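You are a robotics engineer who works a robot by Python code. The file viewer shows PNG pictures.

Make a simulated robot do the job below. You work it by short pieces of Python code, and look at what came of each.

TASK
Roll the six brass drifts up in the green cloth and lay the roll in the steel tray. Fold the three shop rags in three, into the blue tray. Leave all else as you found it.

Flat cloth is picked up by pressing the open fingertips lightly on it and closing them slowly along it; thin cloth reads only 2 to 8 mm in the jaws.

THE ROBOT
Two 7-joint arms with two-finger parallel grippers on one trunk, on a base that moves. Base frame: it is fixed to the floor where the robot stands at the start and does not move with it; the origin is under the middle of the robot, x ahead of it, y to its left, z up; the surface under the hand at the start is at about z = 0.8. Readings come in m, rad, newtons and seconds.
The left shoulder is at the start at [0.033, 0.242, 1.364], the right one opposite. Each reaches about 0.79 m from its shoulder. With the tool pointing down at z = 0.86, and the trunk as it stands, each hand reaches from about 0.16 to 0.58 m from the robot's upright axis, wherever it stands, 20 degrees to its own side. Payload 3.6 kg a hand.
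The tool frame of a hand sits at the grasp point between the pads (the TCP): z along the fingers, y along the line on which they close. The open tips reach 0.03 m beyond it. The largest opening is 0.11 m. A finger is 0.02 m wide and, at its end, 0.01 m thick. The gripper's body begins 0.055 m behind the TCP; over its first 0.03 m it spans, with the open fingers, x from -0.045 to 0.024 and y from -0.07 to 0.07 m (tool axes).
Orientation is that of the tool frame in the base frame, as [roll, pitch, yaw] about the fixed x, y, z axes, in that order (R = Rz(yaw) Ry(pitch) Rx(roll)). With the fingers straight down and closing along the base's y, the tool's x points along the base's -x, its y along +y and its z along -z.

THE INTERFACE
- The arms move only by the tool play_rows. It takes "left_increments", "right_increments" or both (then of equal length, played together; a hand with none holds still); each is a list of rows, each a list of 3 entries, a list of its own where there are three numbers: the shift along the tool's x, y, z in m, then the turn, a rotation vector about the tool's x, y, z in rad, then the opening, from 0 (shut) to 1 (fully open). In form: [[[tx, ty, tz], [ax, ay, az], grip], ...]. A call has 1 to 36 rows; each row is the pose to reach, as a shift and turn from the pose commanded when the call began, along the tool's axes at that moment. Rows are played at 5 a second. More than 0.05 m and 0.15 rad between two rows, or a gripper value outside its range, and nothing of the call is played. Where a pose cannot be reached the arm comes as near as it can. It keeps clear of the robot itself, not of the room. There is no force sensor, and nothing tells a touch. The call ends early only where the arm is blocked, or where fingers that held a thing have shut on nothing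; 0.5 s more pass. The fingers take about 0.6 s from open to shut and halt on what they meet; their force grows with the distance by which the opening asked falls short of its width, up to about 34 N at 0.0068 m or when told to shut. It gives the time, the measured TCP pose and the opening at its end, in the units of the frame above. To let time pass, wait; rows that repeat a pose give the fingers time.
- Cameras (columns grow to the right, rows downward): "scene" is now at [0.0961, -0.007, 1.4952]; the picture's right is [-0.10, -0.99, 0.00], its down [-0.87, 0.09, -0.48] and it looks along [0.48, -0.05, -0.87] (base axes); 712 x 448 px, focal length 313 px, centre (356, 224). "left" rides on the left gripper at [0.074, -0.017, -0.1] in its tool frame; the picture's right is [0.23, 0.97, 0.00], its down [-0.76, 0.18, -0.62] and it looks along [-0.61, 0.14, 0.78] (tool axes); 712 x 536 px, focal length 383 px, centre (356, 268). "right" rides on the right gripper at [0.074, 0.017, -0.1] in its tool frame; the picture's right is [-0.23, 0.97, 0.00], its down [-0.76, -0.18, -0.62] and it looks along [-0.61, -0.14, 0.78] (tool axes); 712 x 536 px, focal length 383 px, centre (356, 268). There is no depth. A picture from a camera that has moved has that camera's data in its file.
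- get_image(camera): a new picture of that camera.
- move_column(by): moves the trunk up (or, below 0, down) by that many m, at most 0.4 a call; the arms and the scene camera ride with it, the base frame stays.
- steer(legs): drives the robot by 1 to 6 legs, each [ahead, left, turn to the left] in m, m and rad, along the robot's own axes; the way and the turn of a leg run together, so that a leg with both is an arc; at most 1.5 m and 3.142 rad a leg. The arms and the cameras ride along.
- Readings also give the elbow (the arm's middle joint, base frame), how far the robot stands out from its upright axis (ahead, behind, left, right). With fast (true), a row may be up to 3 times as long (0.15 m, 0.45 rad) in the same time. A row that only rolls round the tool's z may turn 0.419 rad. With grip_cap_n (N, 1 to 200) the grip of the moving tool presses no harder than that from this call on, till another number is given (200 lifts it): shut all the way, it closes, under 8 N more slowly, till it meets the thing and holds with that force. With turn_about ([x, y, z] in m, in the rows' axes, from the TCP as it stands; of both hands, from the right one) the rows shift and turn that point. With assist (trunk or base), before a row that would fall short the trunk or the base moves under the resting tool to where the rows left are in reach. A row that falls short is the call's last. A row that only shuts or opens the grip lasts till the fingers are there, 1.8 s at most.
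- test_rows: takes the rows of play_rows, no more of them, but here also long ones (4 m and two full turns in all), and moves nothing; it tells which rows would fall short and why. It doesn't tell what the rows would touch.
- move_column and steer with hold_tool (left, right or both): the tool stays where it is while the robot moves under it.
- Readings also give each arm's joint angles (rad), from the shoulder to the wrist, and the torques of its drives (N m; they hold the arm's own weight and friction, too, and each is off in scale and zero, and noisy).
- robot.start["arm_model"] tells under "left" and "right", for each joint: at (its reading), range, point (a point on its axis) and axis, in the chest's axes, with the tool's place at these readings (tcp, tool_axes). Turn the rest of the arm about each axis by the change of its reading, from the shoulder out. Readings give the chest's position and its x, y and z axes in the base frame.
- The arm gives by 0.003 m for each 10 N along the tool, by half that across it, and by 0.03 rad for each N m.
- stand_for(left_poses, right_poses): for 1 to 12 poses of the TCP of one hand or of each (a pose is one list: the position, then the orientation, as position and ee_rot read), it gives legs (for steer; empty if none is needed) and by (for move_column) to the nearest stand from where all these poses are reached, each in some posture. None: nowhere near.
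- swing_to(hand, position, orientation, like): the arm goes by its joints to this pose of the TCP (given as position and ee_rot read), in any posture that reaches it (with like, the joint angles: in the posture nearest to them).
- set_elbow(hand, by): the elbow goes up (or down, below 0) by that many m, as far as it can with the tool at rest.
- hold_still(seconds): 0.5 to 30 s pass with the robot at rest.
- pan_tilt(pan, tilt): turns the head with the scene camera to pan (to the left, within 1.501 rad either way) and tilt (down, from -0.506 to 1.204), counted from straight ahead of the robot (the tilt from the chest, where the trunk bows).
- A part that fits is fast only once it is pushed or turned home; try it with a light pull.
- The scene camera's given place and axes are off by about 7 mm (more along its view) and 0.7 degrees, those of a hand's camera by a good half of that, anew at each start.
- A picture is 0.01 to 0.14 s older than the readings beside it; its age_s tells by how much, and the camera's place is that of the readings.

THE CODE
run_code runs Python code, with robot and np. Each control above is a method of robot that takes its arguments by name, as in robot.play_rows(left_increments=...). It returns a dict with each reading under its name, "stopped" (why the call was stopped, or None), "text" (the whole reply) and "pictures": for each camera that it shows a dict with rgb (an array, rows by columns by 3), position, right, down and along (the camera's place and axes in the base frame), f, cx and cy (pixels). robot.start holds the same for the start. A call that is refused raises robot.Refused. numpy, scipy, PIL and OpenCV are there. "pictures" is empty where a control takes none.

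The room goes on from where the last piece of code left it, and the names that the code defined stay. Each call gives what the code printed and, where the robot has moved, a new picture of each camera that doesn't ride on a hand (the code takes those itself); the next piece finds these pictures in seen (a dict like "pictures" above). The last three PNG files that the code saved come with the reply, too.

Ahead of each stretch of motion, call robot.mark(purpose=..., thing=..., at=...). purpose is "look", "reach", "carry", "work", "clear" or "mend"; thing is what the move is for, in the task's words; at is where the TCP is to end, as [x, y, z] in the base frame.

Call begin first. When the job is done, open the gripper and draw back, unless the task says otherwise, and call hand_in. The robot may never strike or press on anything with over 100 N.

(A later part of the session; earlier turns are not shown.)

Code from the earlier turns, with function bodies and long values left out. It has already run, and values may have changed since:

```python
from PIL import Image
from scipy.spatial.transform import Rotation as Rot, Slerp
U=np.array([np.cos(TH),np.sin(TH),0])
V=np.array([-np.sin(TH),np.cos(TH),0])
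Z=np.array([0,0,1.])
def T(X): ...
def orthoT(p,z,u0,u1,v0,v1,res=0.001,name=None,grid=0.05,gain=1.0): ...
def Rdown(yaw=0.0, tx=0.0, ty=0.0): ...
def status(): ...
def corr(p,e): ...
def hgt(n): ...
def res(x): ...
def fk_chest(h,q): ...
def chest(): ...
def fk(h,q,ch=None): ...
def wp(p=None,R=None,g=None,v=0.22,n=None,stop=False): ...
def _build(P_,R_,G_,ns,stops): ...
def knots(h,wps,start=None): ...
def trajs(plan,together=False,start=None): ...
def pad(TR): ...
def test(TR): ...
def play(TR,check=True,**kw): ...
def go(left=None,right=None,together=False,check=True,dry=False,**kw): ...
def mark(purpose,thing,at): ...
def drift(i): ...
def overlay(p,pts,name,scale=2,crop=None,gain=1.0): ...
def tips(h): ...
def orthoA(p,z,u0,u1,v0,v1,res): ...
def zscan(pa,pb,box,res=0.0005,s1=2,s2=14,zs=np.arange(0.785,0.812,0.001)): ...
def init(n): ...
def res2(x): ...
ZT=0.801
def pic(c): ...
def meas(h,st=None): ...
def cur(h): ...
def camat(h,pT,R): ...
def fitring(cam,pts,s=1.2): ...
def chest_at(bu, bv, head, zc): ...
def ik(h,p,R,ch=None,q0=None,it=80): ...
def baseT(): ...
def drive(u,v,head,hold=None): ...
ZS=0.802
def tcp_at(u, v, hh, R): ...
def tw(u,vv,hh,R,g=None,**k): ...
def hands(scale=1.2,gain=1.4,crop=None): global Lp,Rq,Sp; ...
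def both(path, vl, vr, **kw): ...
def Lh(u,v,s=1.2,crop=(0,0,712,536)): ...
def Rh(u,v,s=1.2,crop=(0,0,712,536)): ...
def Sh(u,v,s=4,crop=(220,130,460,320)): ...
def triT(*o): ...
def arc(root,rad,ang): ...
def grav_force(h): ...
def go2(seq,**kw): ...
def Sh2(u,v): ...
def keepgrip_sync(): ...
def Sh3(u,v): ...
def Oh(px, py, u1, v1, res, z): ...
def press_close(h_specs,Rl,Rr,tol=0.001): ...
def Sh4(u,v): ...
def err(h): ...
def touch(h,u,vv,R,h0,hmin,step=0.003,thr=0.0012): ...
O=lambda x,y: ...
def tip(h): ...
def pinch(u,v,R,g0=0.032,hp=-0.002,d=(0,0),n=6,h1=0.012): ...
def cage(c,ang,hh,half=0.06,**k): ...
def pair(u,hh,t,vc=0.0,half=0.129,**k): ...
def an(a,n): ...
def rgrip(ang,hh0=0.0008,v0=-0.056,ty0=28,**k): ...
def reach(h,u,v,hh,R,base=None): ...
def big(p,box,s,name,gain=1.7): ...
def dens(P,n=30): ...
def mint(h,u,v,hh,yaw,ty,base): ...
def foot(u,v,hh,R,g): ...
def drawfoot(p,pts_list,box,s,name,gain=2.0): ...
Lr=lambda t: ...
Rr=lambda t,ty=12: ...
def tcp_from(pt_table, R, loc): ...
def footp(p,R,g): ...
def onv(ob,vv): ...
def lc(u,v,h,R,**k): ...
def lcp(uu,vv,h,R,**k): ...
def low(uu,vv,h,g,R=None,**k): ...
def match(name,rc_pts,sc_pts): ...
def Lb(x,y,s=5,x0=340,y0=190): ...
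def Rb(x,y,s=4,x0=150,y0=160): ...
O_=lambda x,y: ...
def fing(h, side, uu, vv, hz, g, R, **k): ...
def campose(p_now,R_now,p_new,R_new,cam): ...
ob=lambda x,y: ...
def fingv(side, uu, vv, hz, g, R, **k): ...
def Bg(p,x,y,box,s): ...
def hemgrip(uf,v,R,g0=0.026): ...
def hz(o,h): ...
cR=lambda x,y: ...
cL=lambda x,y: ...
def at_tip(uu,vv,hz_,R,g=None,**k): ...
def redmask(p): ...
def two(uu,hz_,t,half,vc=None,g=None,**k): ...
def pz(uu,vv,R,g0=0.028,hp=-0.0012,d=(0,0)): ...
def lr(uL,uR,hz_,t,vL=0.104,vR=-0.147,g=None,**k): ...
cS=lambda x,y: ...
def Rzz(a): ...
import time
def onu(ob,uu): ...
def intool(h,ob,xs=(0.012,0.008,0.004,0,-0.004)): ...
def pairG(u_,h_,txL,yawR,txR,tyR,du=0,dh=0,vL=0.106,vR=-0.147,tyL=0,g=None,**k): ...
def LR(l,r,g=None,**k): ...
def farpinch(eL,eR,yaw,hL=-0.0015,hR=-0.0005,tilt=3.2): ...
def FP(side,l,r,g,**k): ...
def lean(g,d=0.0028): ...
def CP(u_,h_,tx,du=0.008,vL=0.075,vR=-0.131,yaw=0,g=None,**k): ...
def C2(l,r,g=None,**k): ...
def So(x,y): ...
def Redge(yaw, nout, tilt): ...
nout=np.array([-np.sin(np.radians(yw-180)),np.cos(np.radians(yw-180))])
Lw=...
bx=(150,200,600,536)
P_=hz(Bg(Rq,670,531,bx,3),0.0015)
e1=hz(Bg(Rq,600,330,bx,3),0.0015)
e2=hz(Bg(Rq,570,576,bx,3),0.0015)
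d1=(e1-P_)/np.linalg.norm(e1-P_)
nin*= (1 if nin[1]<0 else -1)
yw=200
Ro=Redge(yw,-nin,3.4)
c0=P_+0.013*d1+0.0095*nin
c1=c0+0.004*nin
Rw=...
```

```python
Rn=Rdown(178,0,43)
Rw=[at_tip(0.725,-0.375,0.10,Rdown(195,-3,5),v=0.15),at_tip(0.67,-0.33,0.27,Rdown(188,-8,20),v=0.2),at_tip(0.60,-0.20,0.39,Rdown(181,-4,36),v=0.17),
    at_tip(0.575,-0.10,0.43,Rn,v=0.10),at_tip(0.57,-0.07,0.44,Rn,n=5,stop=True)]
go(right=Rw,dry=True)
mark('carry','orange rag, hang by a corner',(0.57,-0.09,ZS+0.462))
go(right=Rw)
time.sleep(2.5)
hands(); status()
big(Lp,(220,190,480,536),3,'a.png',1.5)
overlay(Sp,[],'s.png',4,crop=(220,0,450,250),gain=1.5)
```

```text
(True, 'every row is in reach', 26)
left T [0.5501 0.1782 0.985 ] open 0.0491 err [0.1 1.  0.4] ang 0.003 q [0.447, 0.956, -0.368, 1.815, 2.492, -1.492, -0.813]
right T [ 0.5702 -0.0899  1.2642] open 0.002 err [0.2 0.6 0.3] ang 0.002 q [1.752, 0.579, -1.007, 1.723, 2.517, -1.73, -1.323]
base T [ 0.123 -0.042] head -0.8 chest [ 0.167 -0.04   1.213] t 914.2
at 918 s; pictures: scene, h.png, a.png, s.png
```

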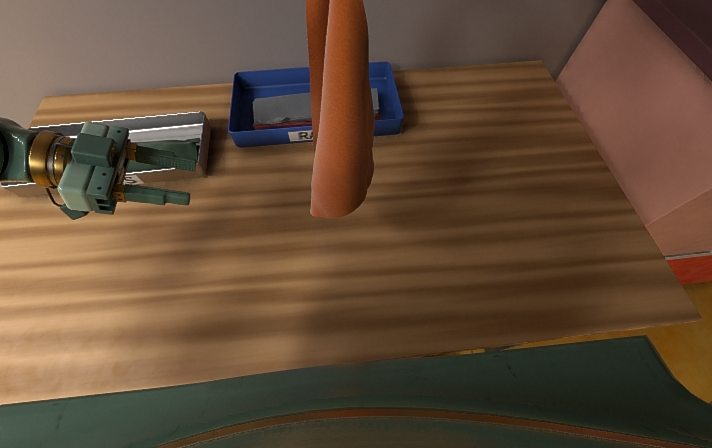

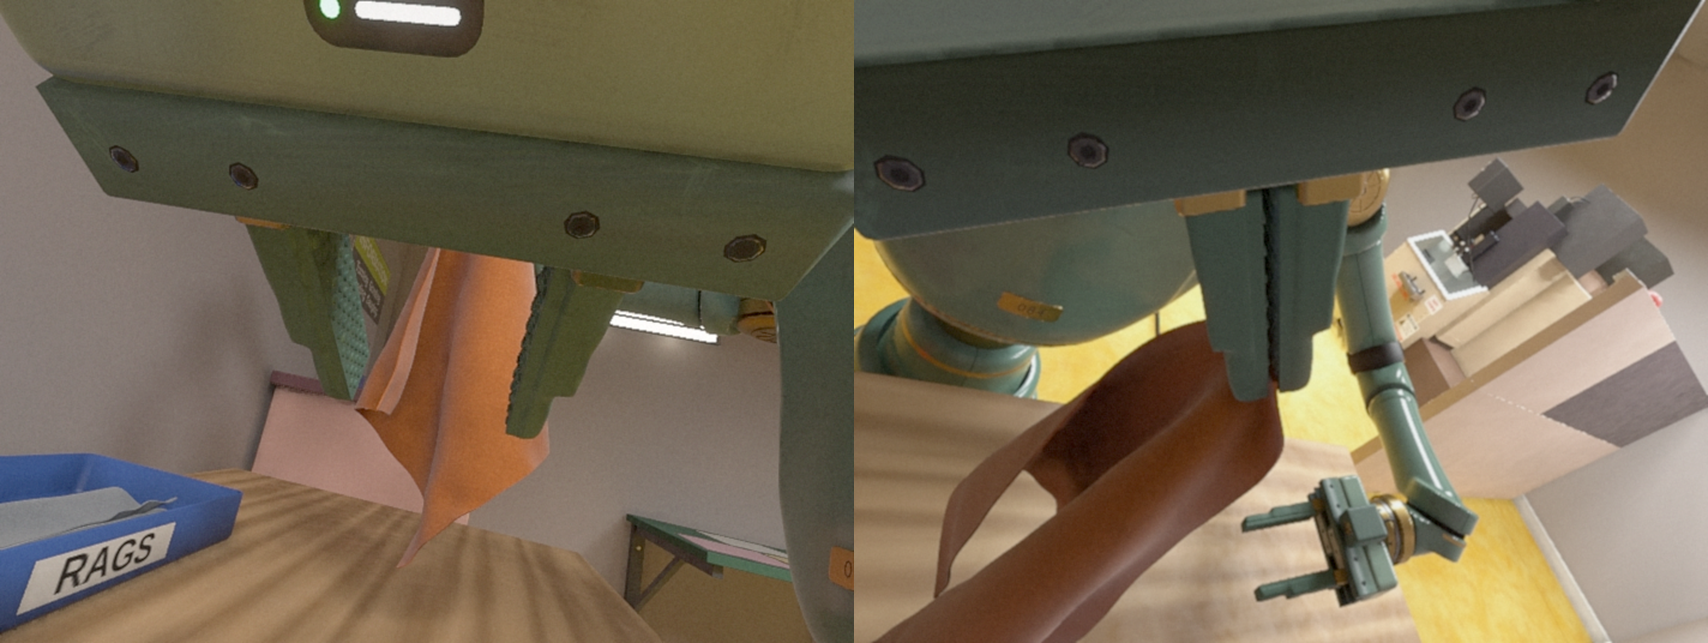

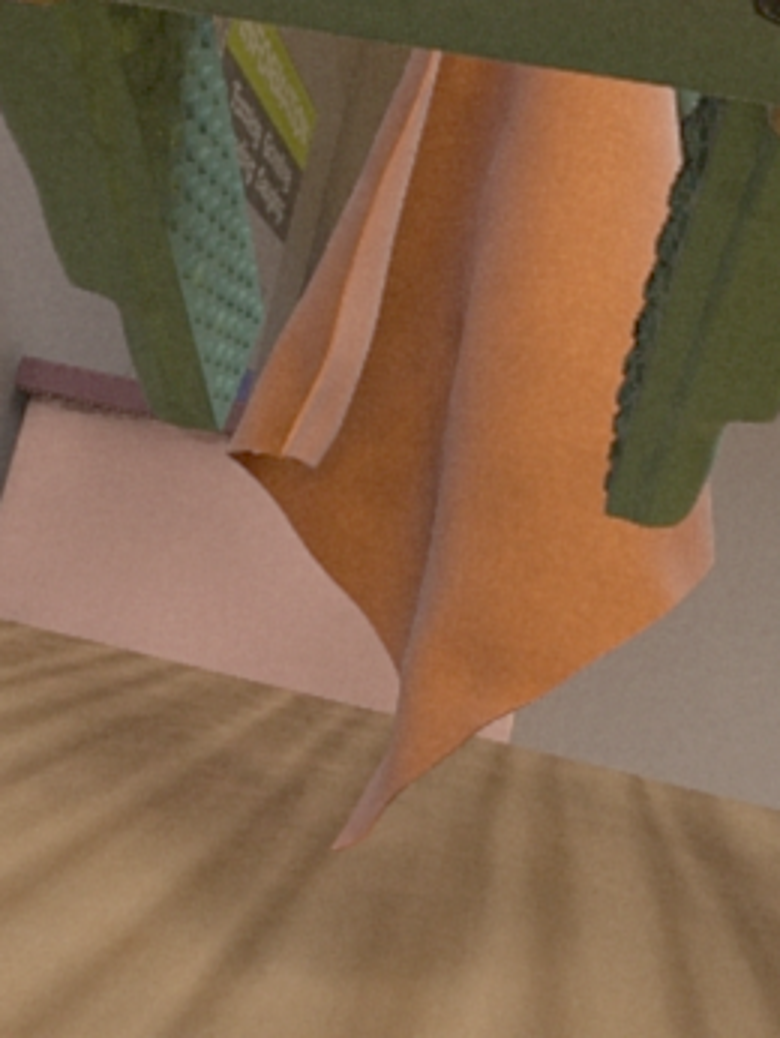

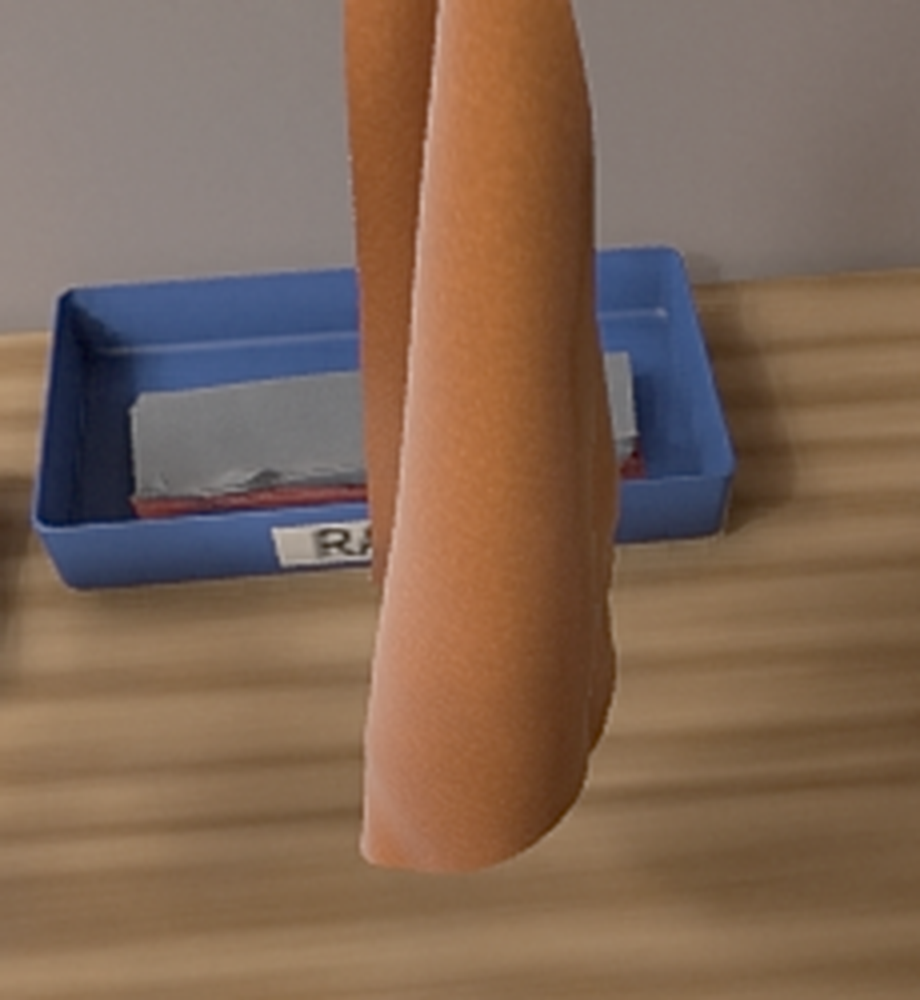

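```python
ims=[];LS=[]
for i in range(4):
    time.sleep(0.35); p=pic('left'); LS.append(p); big(p,(270,270,470,490),2,'a.png',1.5); ims.append(np.array(Image.open('a.png')))
Image.fromarray(np.hstack(ims)).save('a.png')
hands()
big(Lp,(280,260,380,370),9,'b.png',1.5)
overlay(Sp,[],'s.png',4,crop=(220,0,450,250),gain=1.5)
```

```text
at 918 s; pictures: h.png, b.png, s.png
```

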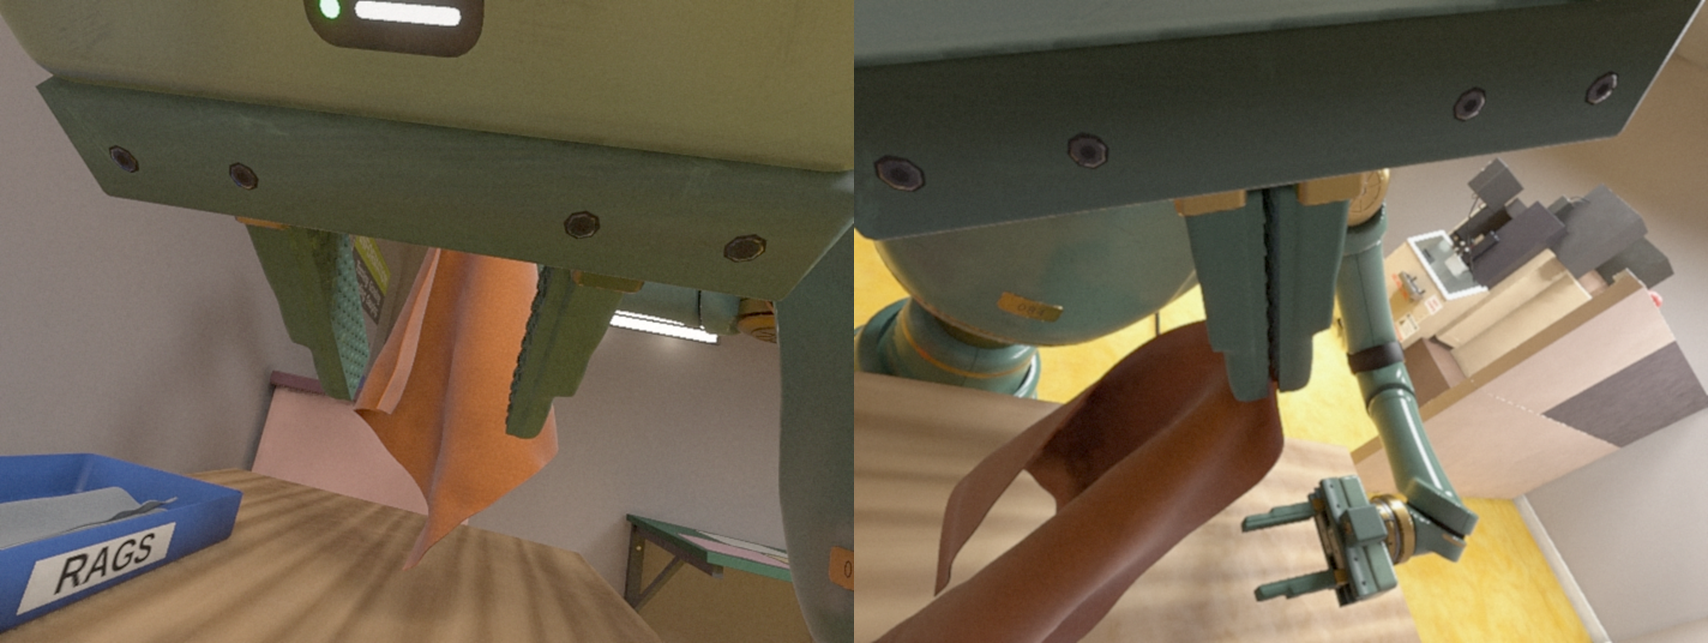

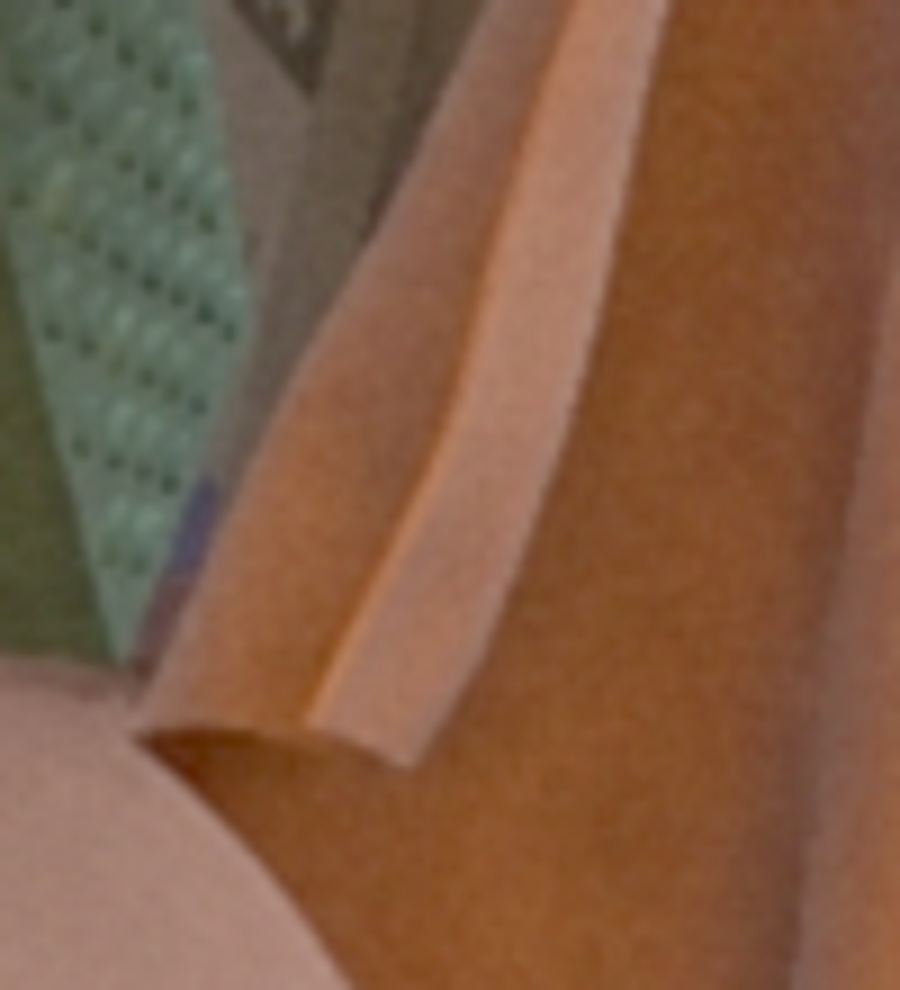

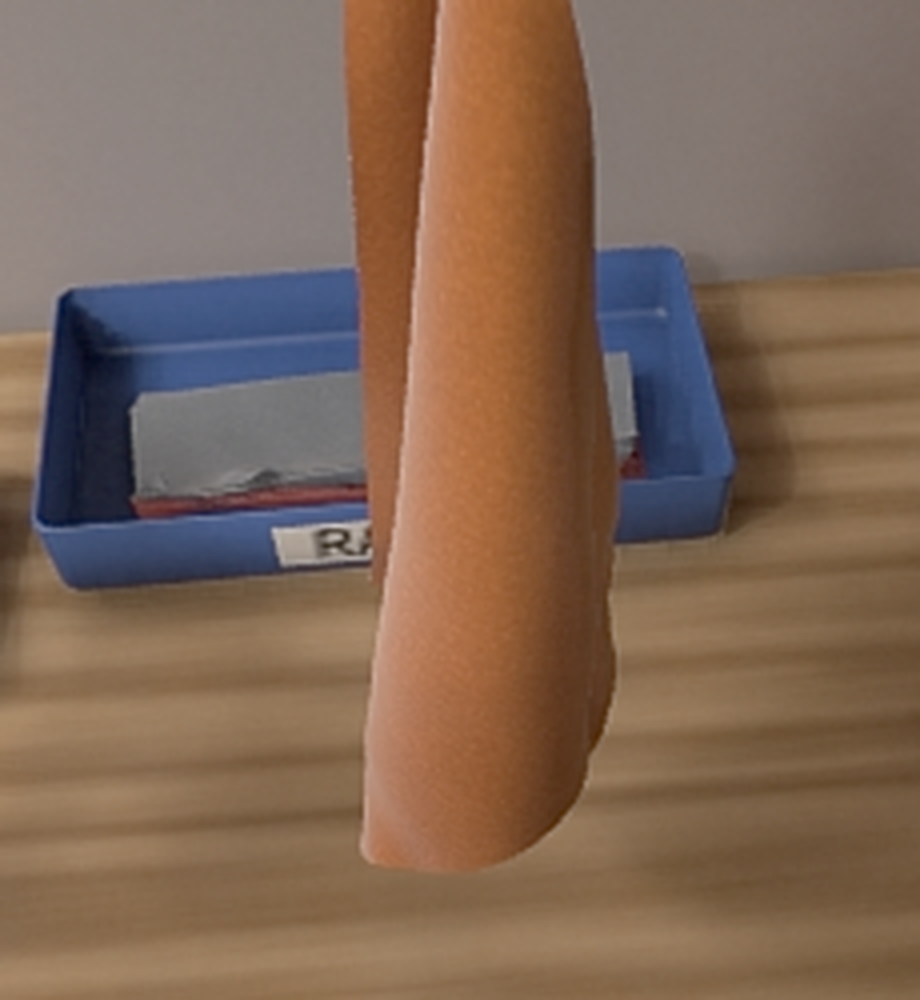

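```python
bq=(280,260,380,370); L5=Lp; S5=Sp
so_=(Sp,220+372/4,582/4)
for n_,xy in (('far',(135,738)),('line',(308,725)),('tip',(410,768))):
    o=Bg(Lp,*xy,bq,9); print(n_,triT(o,so_),[onv(o,vv).round(3).tolist() for vv in (-0.01,-0.03,-0.05)])
print('A',[onu(Rh(937,597),uu).round(3).tolist() for uu in (0.5,0.53,0.56)])
print('near bulge',triT(Lh(557,452),(Sp,220+365/4,858/4)))
```

```text
far (array([ 0.6182, -0.0216,  0.1573]), [4.3, 2.7]) [[0.618, -0.01, 0.16], [0.624, -0.03, 0.16], [0.629, -0.05, 0.16]]
line (array([ 0.6057, -0.0231,  0.1646]), [0.1, 0.1]) [[0.603, -0.01, 0.164], [0.607, -0.03, 0.165], [0.612, -0.05, 0.165]]
tip (array([ 0.5987, -0.024 ,  0.1657]), [4.2, 2.8]) [[0.593, -0.01, 0.163], [0.597, -0.03, 0.163], [0.6, -0.05, 0.163]]
A [[0.5, -0.041, -0.043], [0.53, -0.066, 0.072], [0.56, -0.091, 0.186]]
near bulge (array([ 0.4812, -0.0143,  0.1613]), [0.6, 0.4])
at 918 s; pictures: none, as the robot has not moved
```

```python
RB=Rdown(-90,0,-88); dB=T(RB[:,2])
mark('reach','orange rag, second corner',(0.606,0.055,ZS+0.175))
go(left=[at_tip(0.59,0.08,0.174,Rdown(-90,0,-82),0.04,n=4),at_tip(0.606,0.025,0.174,RB,0.034,n=5,stop=True)])
hands(); status()
b3=(230,240,470,536); big(Lp,b3,3.5,'a.png',1.5)
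overlay(Sp,[],'s.png',6,crop=(240,80,390,230),gain=1.5)
```

```text
left T [0.6063 0.0559 0.9775] open 0.0355 err [0.3 0.9 0.5] ang 0.003 q [0.552, 0.501, -0.442, 1.525, 2.498, -1.426, -0.986]
right T [ 0.5703 -0.0903  1.2641] open 0.002 err [0.3 0.2 0.2] ang 0.003 q [1.752, 0.579, -1.007, 1.723, 2.517, -1.73, -1.323]
base T [ 0.123 -0.042] head -0.8 chest [ 0.167 -0.04   1.213] t 919.7
at 920 s; pictures: scene, h.png, a.png, s.png
```

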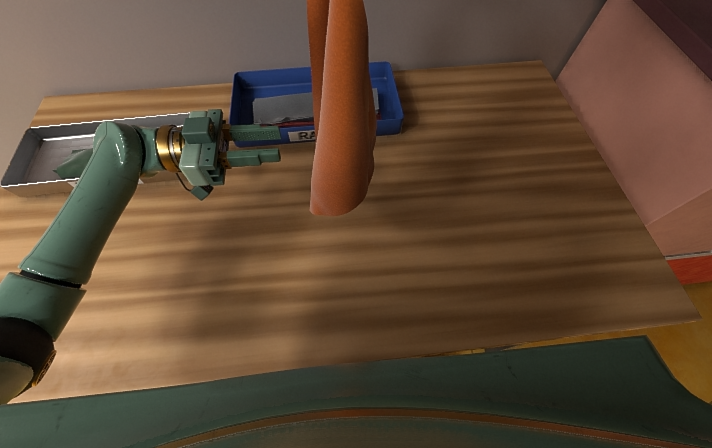

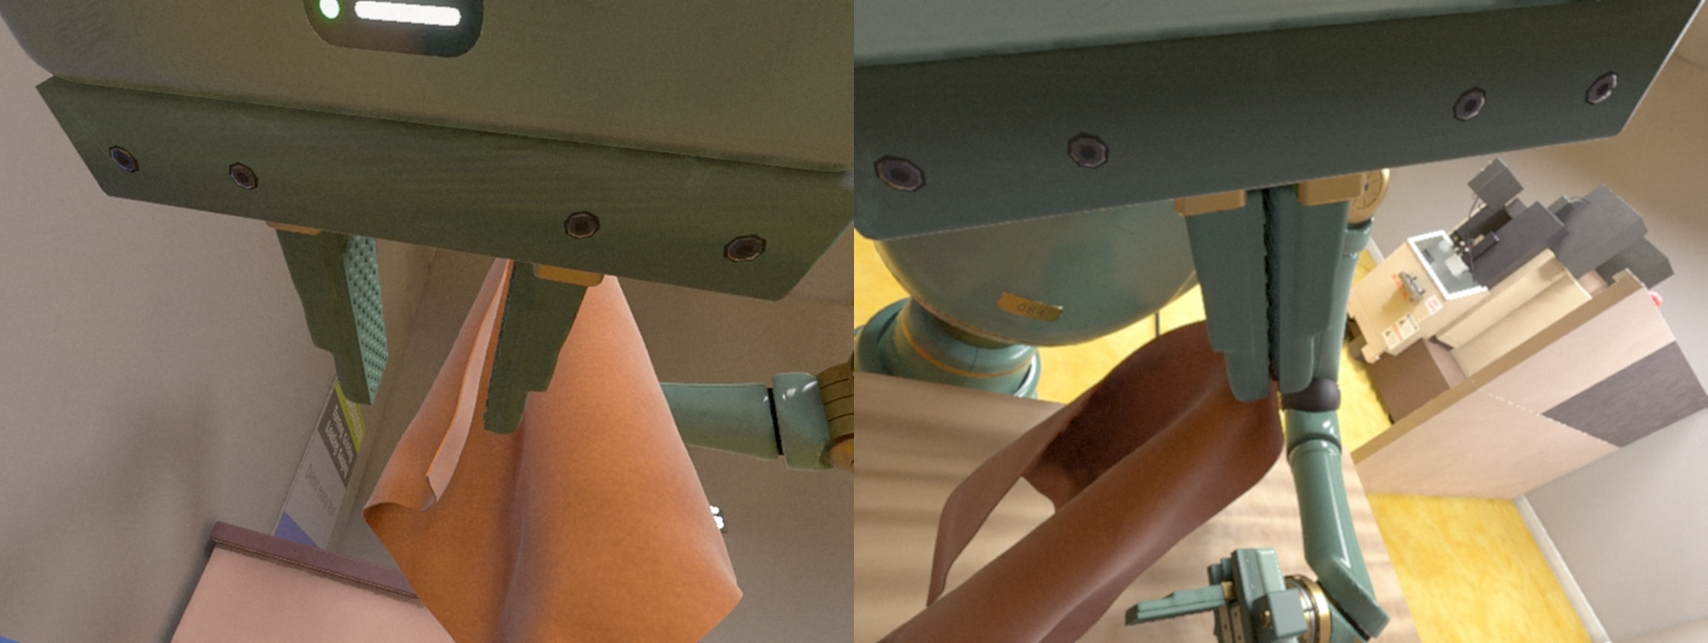

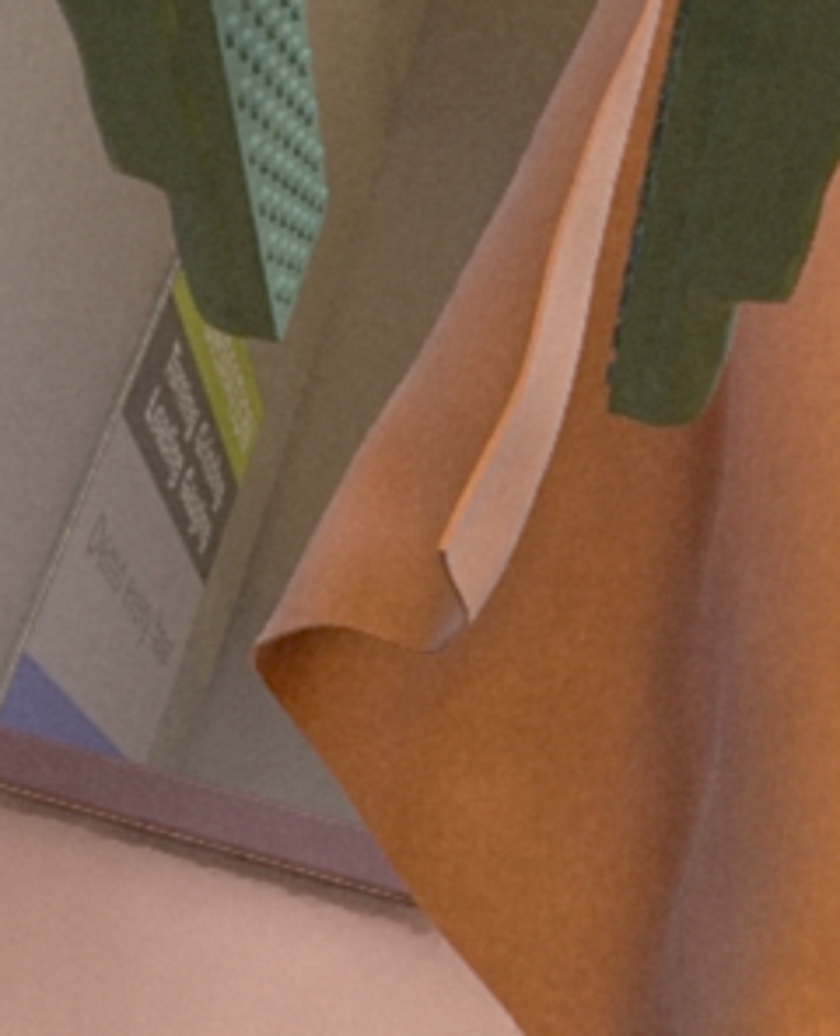

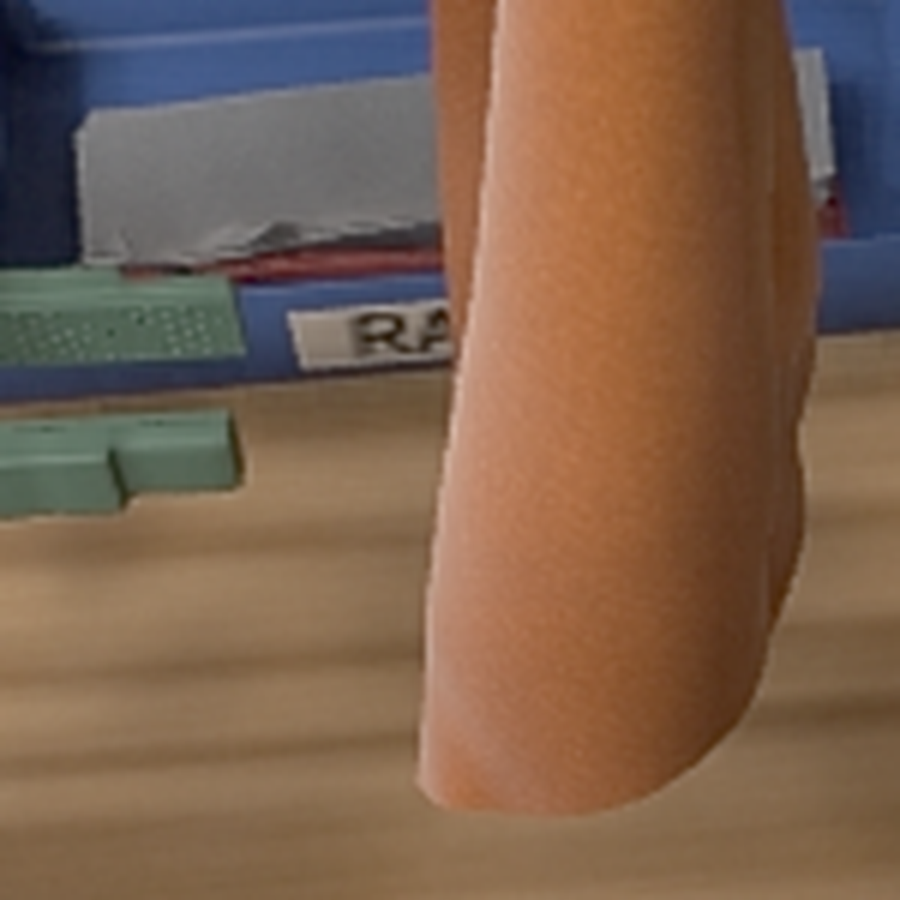

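```python
L6=Lp
print('B',triT(Bg(L6,443,548,b3,3.5),Bg(L5,308,725,bq,9)), triT(Bg(L6,443,548,b3,3.5),(S5,220+372/4,582/4)))
print('bend',triT(Bg(L6,468,625,b3,3.5),Bg(L5,410,768,bq,9)))
print('far',triT(Bg(L6,255,655,b3,3.5),Bg(L5,135,738,bq,9)))
print([onv(Bg(L6,443,548,b3,3.5),vv) for vv in (-0.02,-0.025,-0.03)])
print([onv(Bg(L6,468,625,b3,3.5),vv) for vv in (-0.035,-0.045,-0.055)])
print([onv(Bg(L6,330,628,b3,3.5),vv) for vv in (-0.035,-0.045,-0.055)])
```

```text
B (array([ 0.6073, -0.0298,  0.1649]), [0.1, 0.0]) (array([ 0.6069, -0.0231,  0.1629]), [0.3, 0.1])
bend (array([ 0.6028, -0.0613,  0.1635]), [0.7, 0.4])
far (array([ 0.6436, -0.1045,  0.1606]), [0.2, 0.2])
[array([ 0.6065, -0.02  ,  0.1618]), array([ 0.6069, -0.025 ,  0.1634]), array([ 0.6073, -0.03  ,  0.165 ])]
[array([ 0.6018, -0.035 ,  0.1567]), array([ 0.6024, -0.045 ,  0.1594]), array([ 0.6029, -0.055 ,  0.162 ])]
[array([ 0.6208, -0.035 ,  0.1519]), array([ 0.6223, -0.045 ,  0.1543]), array([ 0.6238, -0.055 ,  0.1567])]
at 920 s; pictures: none, as the robot has not moved
```

```python
G=np.array([0.605,-0.044,0.1725])
mark('reach','orange rag, second corner',(G[0],G[1]+0.03,ZS+G[2]))
go(left=[at_tip(*G,RB,0.028,n=6,stop=True)])
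hands(); status(); big(Lp,(260,240,450,420),5,'a.png',1.5)
```

```text
left T [ 0.605  -0.0136  0.9757] open 0.0293 err [-0.   0.4  0.2] ang 0.005 q [0.574, 0.37, -0.513, 1.534, 2.328, -1.304, -0.972]
right T [ 0.5703 -0.0903  1.2641] open 0.002 err [0.3 0.2 0.2] ang 0.003 q [1.752, 0.579, -1.007, 1.723, 2.517, -1.73, -1.323]
base T [ 0.123 -0.042] head -0.8 chest [ 0.167 -0.04   1.213] t 921.3
at 921 s; pictures: scene, h.png, a.png
```

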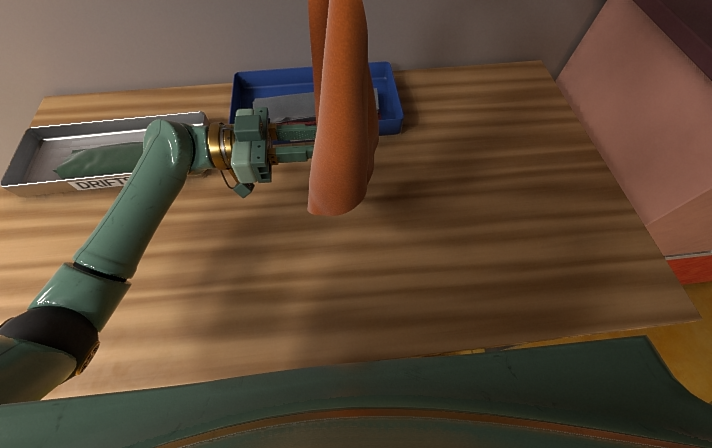

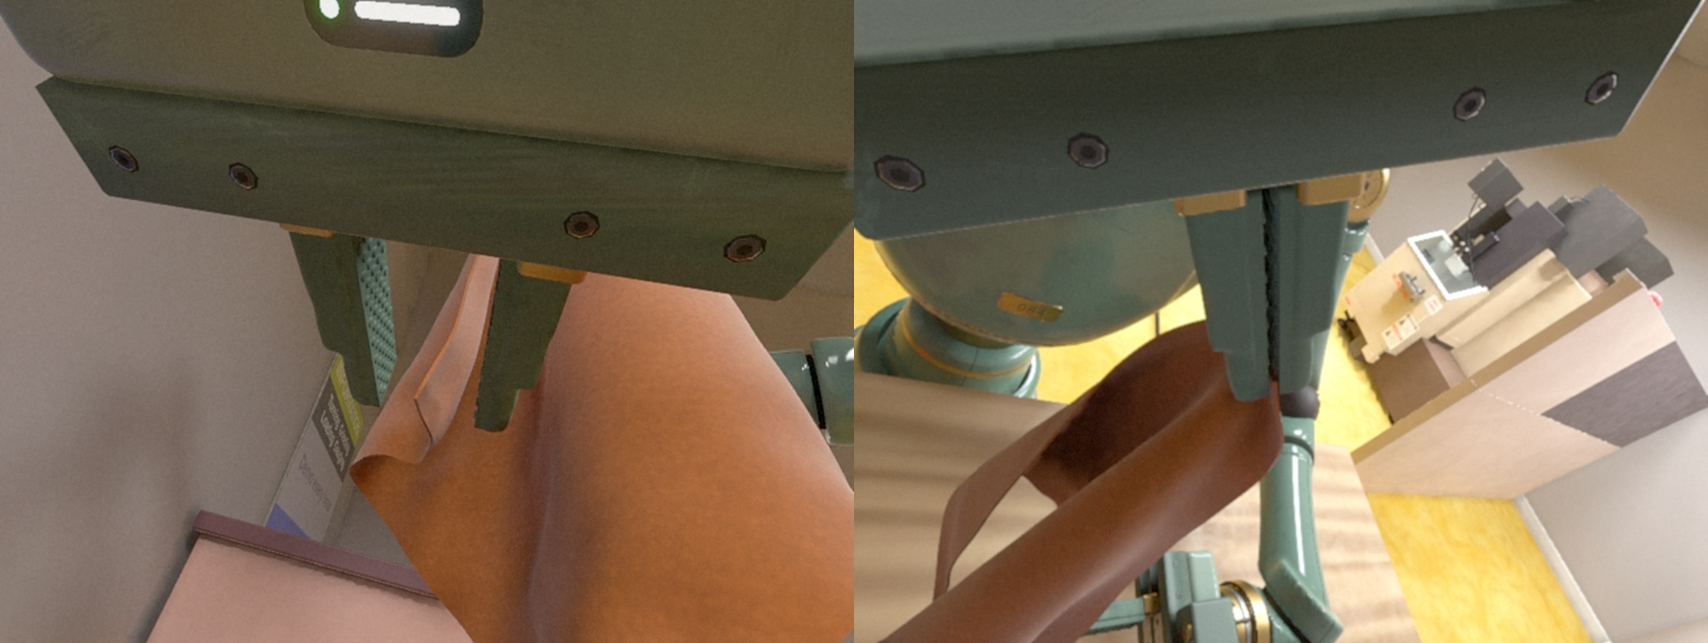

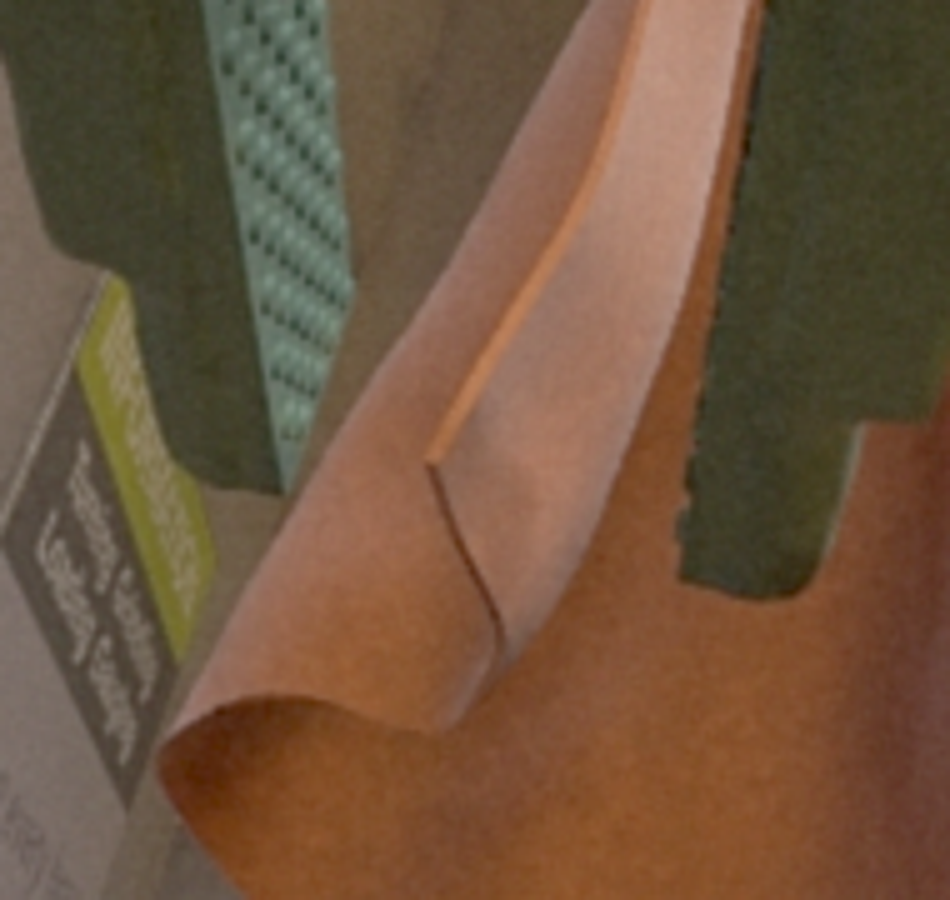

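```python
o=Bg(Lp,432,463,(260,240,450,420),5)
print(triT(o,Bg(L6,443,548,b3,3.5)),triT(o,Bg(L5,308,725,bq,9)),triT(o,(S5,220+372/4,582/4)))
print(intool('left',o))
```

```text
(array([ 0.6093, -0.0397,  0.1675]), [3.1, 2.3]) (array([ 0.6091, -0.0358,  0.165 ]), [1.5, 0.7]) (array([ 0.6086, -0.0233,  0.1599]), [2.7, 0.6])
[[0.012, 0.0056, 0.022], [0.008, 0.0067, 0.0295], [0.004, 0.0079, 0.037], [0.0, 0.009, 0.0445], [-0.004, 0.0102, 0.052]]
at 921 s; pictures: none, as the robot has not moved
```

```python
G=np.array([0.606,-0.054,0.1725])
go(left=[at_tip(*G,RB,0.02,n=3),at_tip(*G,RB,0.003,n=3),at_tip(*G,RB,0,n=2,stop=True)])
hands(); status(); big(Lp,(260,240,450,420),5,'a.png',1.5)
```

```text
left T [ 0.6066 -0.0231  0.9759] open 0.002 err [0.6 0.9 0.4] ang 0.001 q [0.583, 0.349, -0.522, 1.525, 2.309, -1.293, -0.976]
right T [ 0.5703 -0.0903  1.2641] open 0.002 err [0.3 0.2 0.2] ang 0.003 q [1.752, 0.579, -1.007, 1.723, 2.517, -1.73, -1.323]
base T [ 0.123 -0.042] head -0.8 chest [ 0.167 -0.04   1.213] t 923.6
at 924 s; pictures: scene, h.png, a.png
```

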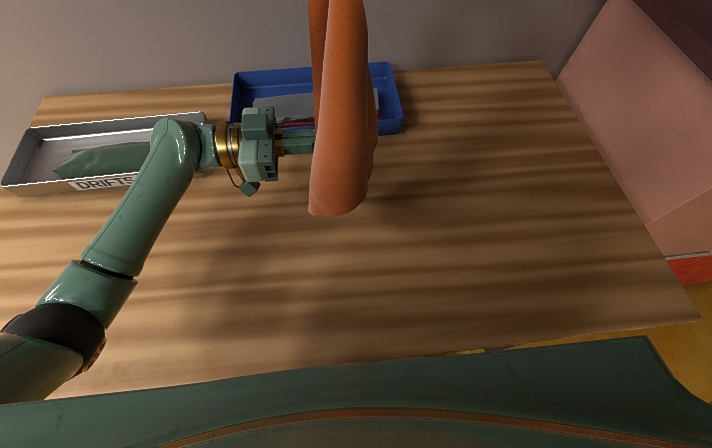

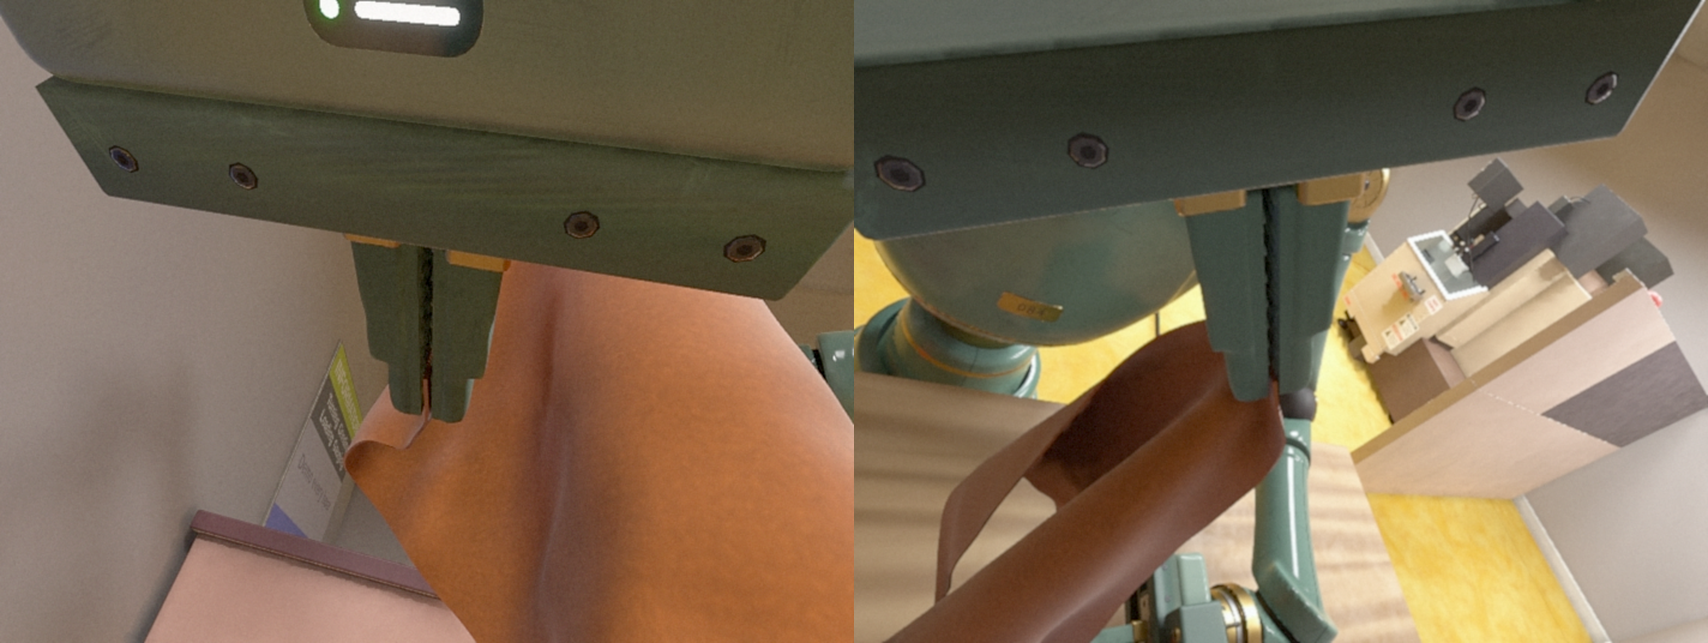

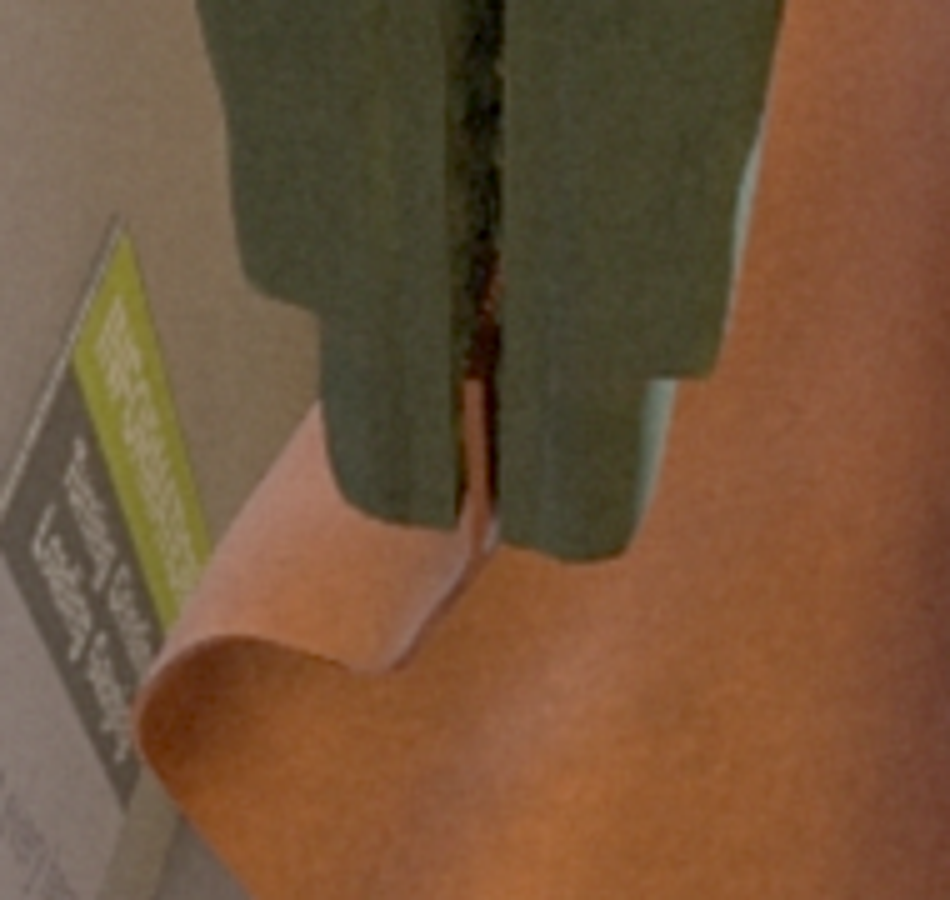

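```python
seq=[LR((0.608,0.045,0.25,-90,-5,-63),(0.585,-0.10,0.432,182,0,45),v=0.15),
     LR((0.63,0.105,0.335,-90,-24,-27),(0.625,-0.14,0.368,200,-14,44),v=0.14),
     LR((0.675,0.114,0.328,-90,-35,-12),(0.675,-0.143,0.338,218,-25,35),v=0.10),
     LR((0.705,0.117,0.315,-90,-40,-6),(0.705,-0.143,0.325,228,-30,30),v=0.06,stop=True)]
go2(seq,dry=True)
mark('work','orange rag, spread',(0.686,0.12,ZS+0.338))
go2(seq)
time.sleep(2.0)
hands(); status()
overlay(Sp,[],'s.png',4,crop=(150,0,480,240),gain=1.6)
```

```text
(True, 'every row is in reach', 17)
left T [0.6856 0.1205 1.1408] open 0.002 err [-0.2  0.4  1. ] ang 0.004 q [1.466, 0.691, -1.023, 1.948, 1.588, -1.953, 0.094]
right T [ 0.6927 -0.1572  1.1505] open 0.002 err [0.7 0.8 1. ] ang 0.006 q [1.323, 0.55, -0.754, 1.723, 1.796, -1.791, -2.648]
base T [ 0.123 -0.042] head -0.8 chest [ 0.167 -0.04   1.213] t 927.4
at 929 s; pictures: scene, h.png, s.png
```

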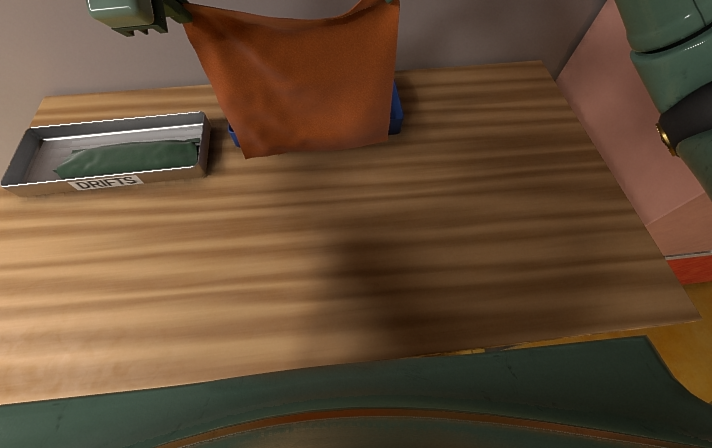

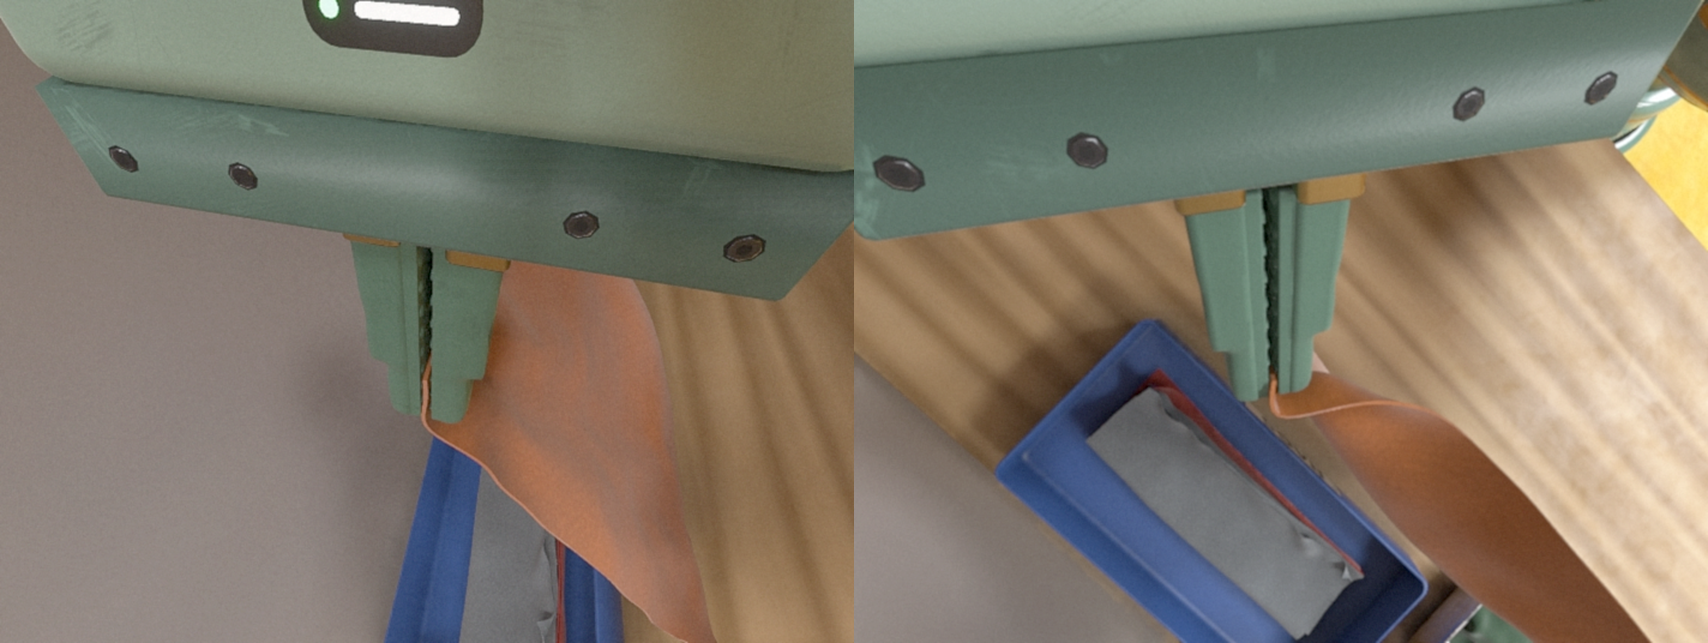

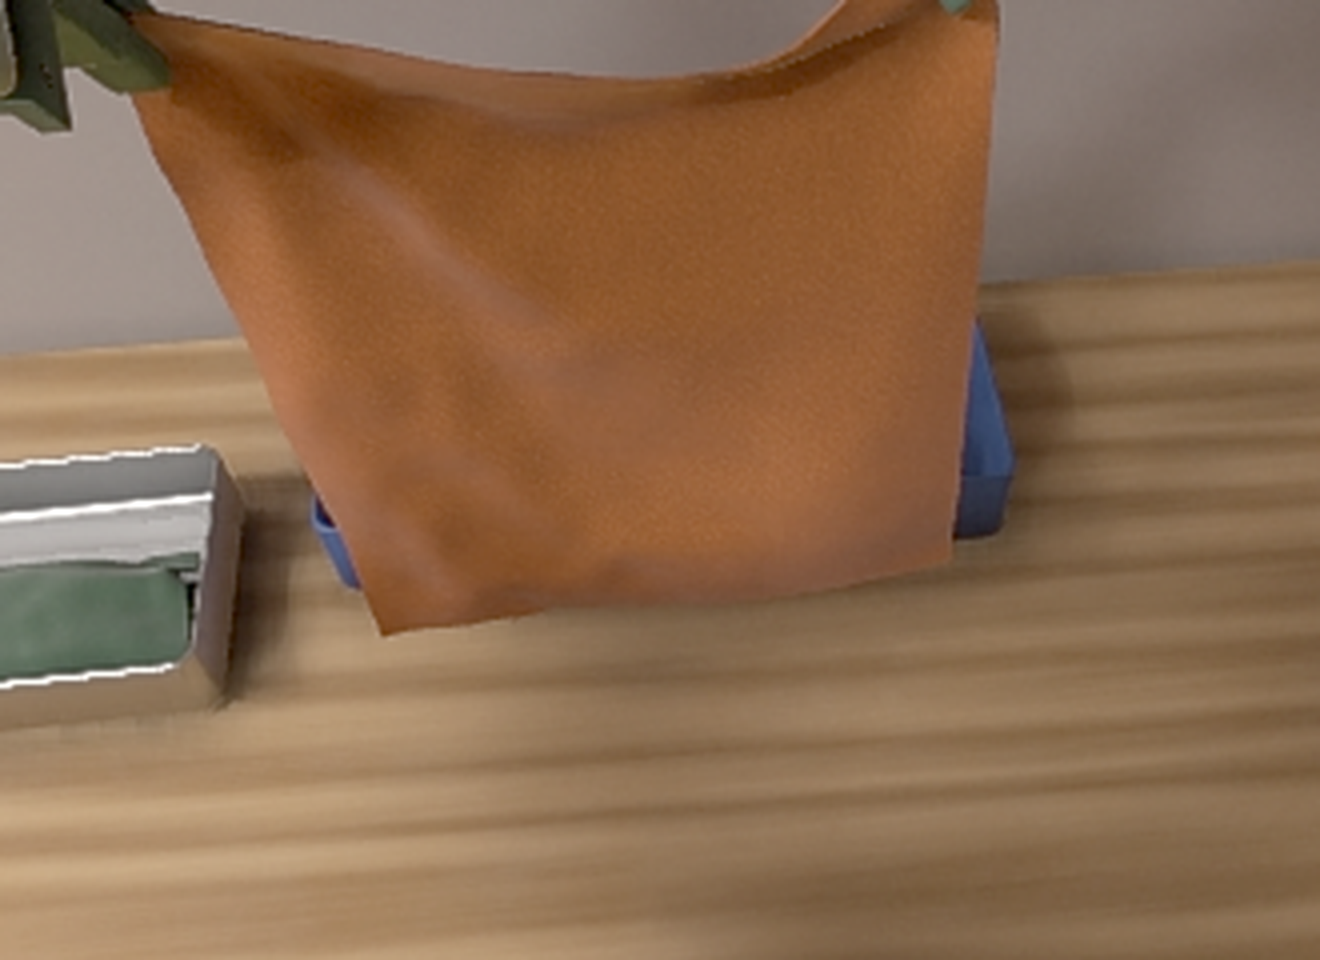

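```python
kk=dict(vL=0.118,vR=-0.146)
lay=[pairG(0.70,0.279,-38,230,-30,28,0,0.008,tyL=-3,v=0.09,**kk),
     pairG(0.635,0.243,-32,232,-26,26,0.003,0.007,v=0.12,**kk),
     pairG(0.55,0.168,-20,235,-17,23,0.008,0.005,v=0.13,**kk),
     pairG(0.48,0.087,-8,238,-7,20,0.013,0.004,v=0.12,**kk),
     pairG(0.428,0.038,0,240,0,18,0.017,0.003,v=0.08,stop=True,**kk)]
mark('carry','orange rag, lay flat',(0.428,0.118,ZS+0.068))
go2(lay)
hands(); status()
orthoT(Sp,ZT+0.002,0.35,0.80,-0.28,0.22,0.0005,'o.png',0.05,1.5)
```

```text
left T [0.4277 0.1181 0.8701] open 0.002 err [-0.3  0.1  0.1] ang 0.003 q [1.014, 0.812, -1.438, 2.327, 1.628, -1.974, 0.56]
right T [ 0.4452 -0.1549  0.8719] open 0.002 err [0.2 0.3 0.4] ang 0.006 q [0.747, 0.77, -1.114, 2.243, 1.538, -1.742, -2.407]
base T [ 0.123 -0.042] head -0.8 chest [ 0.166 -0.04   1.213] t 933.8
at 934 s; pictures: scene, h.png, o.png
```

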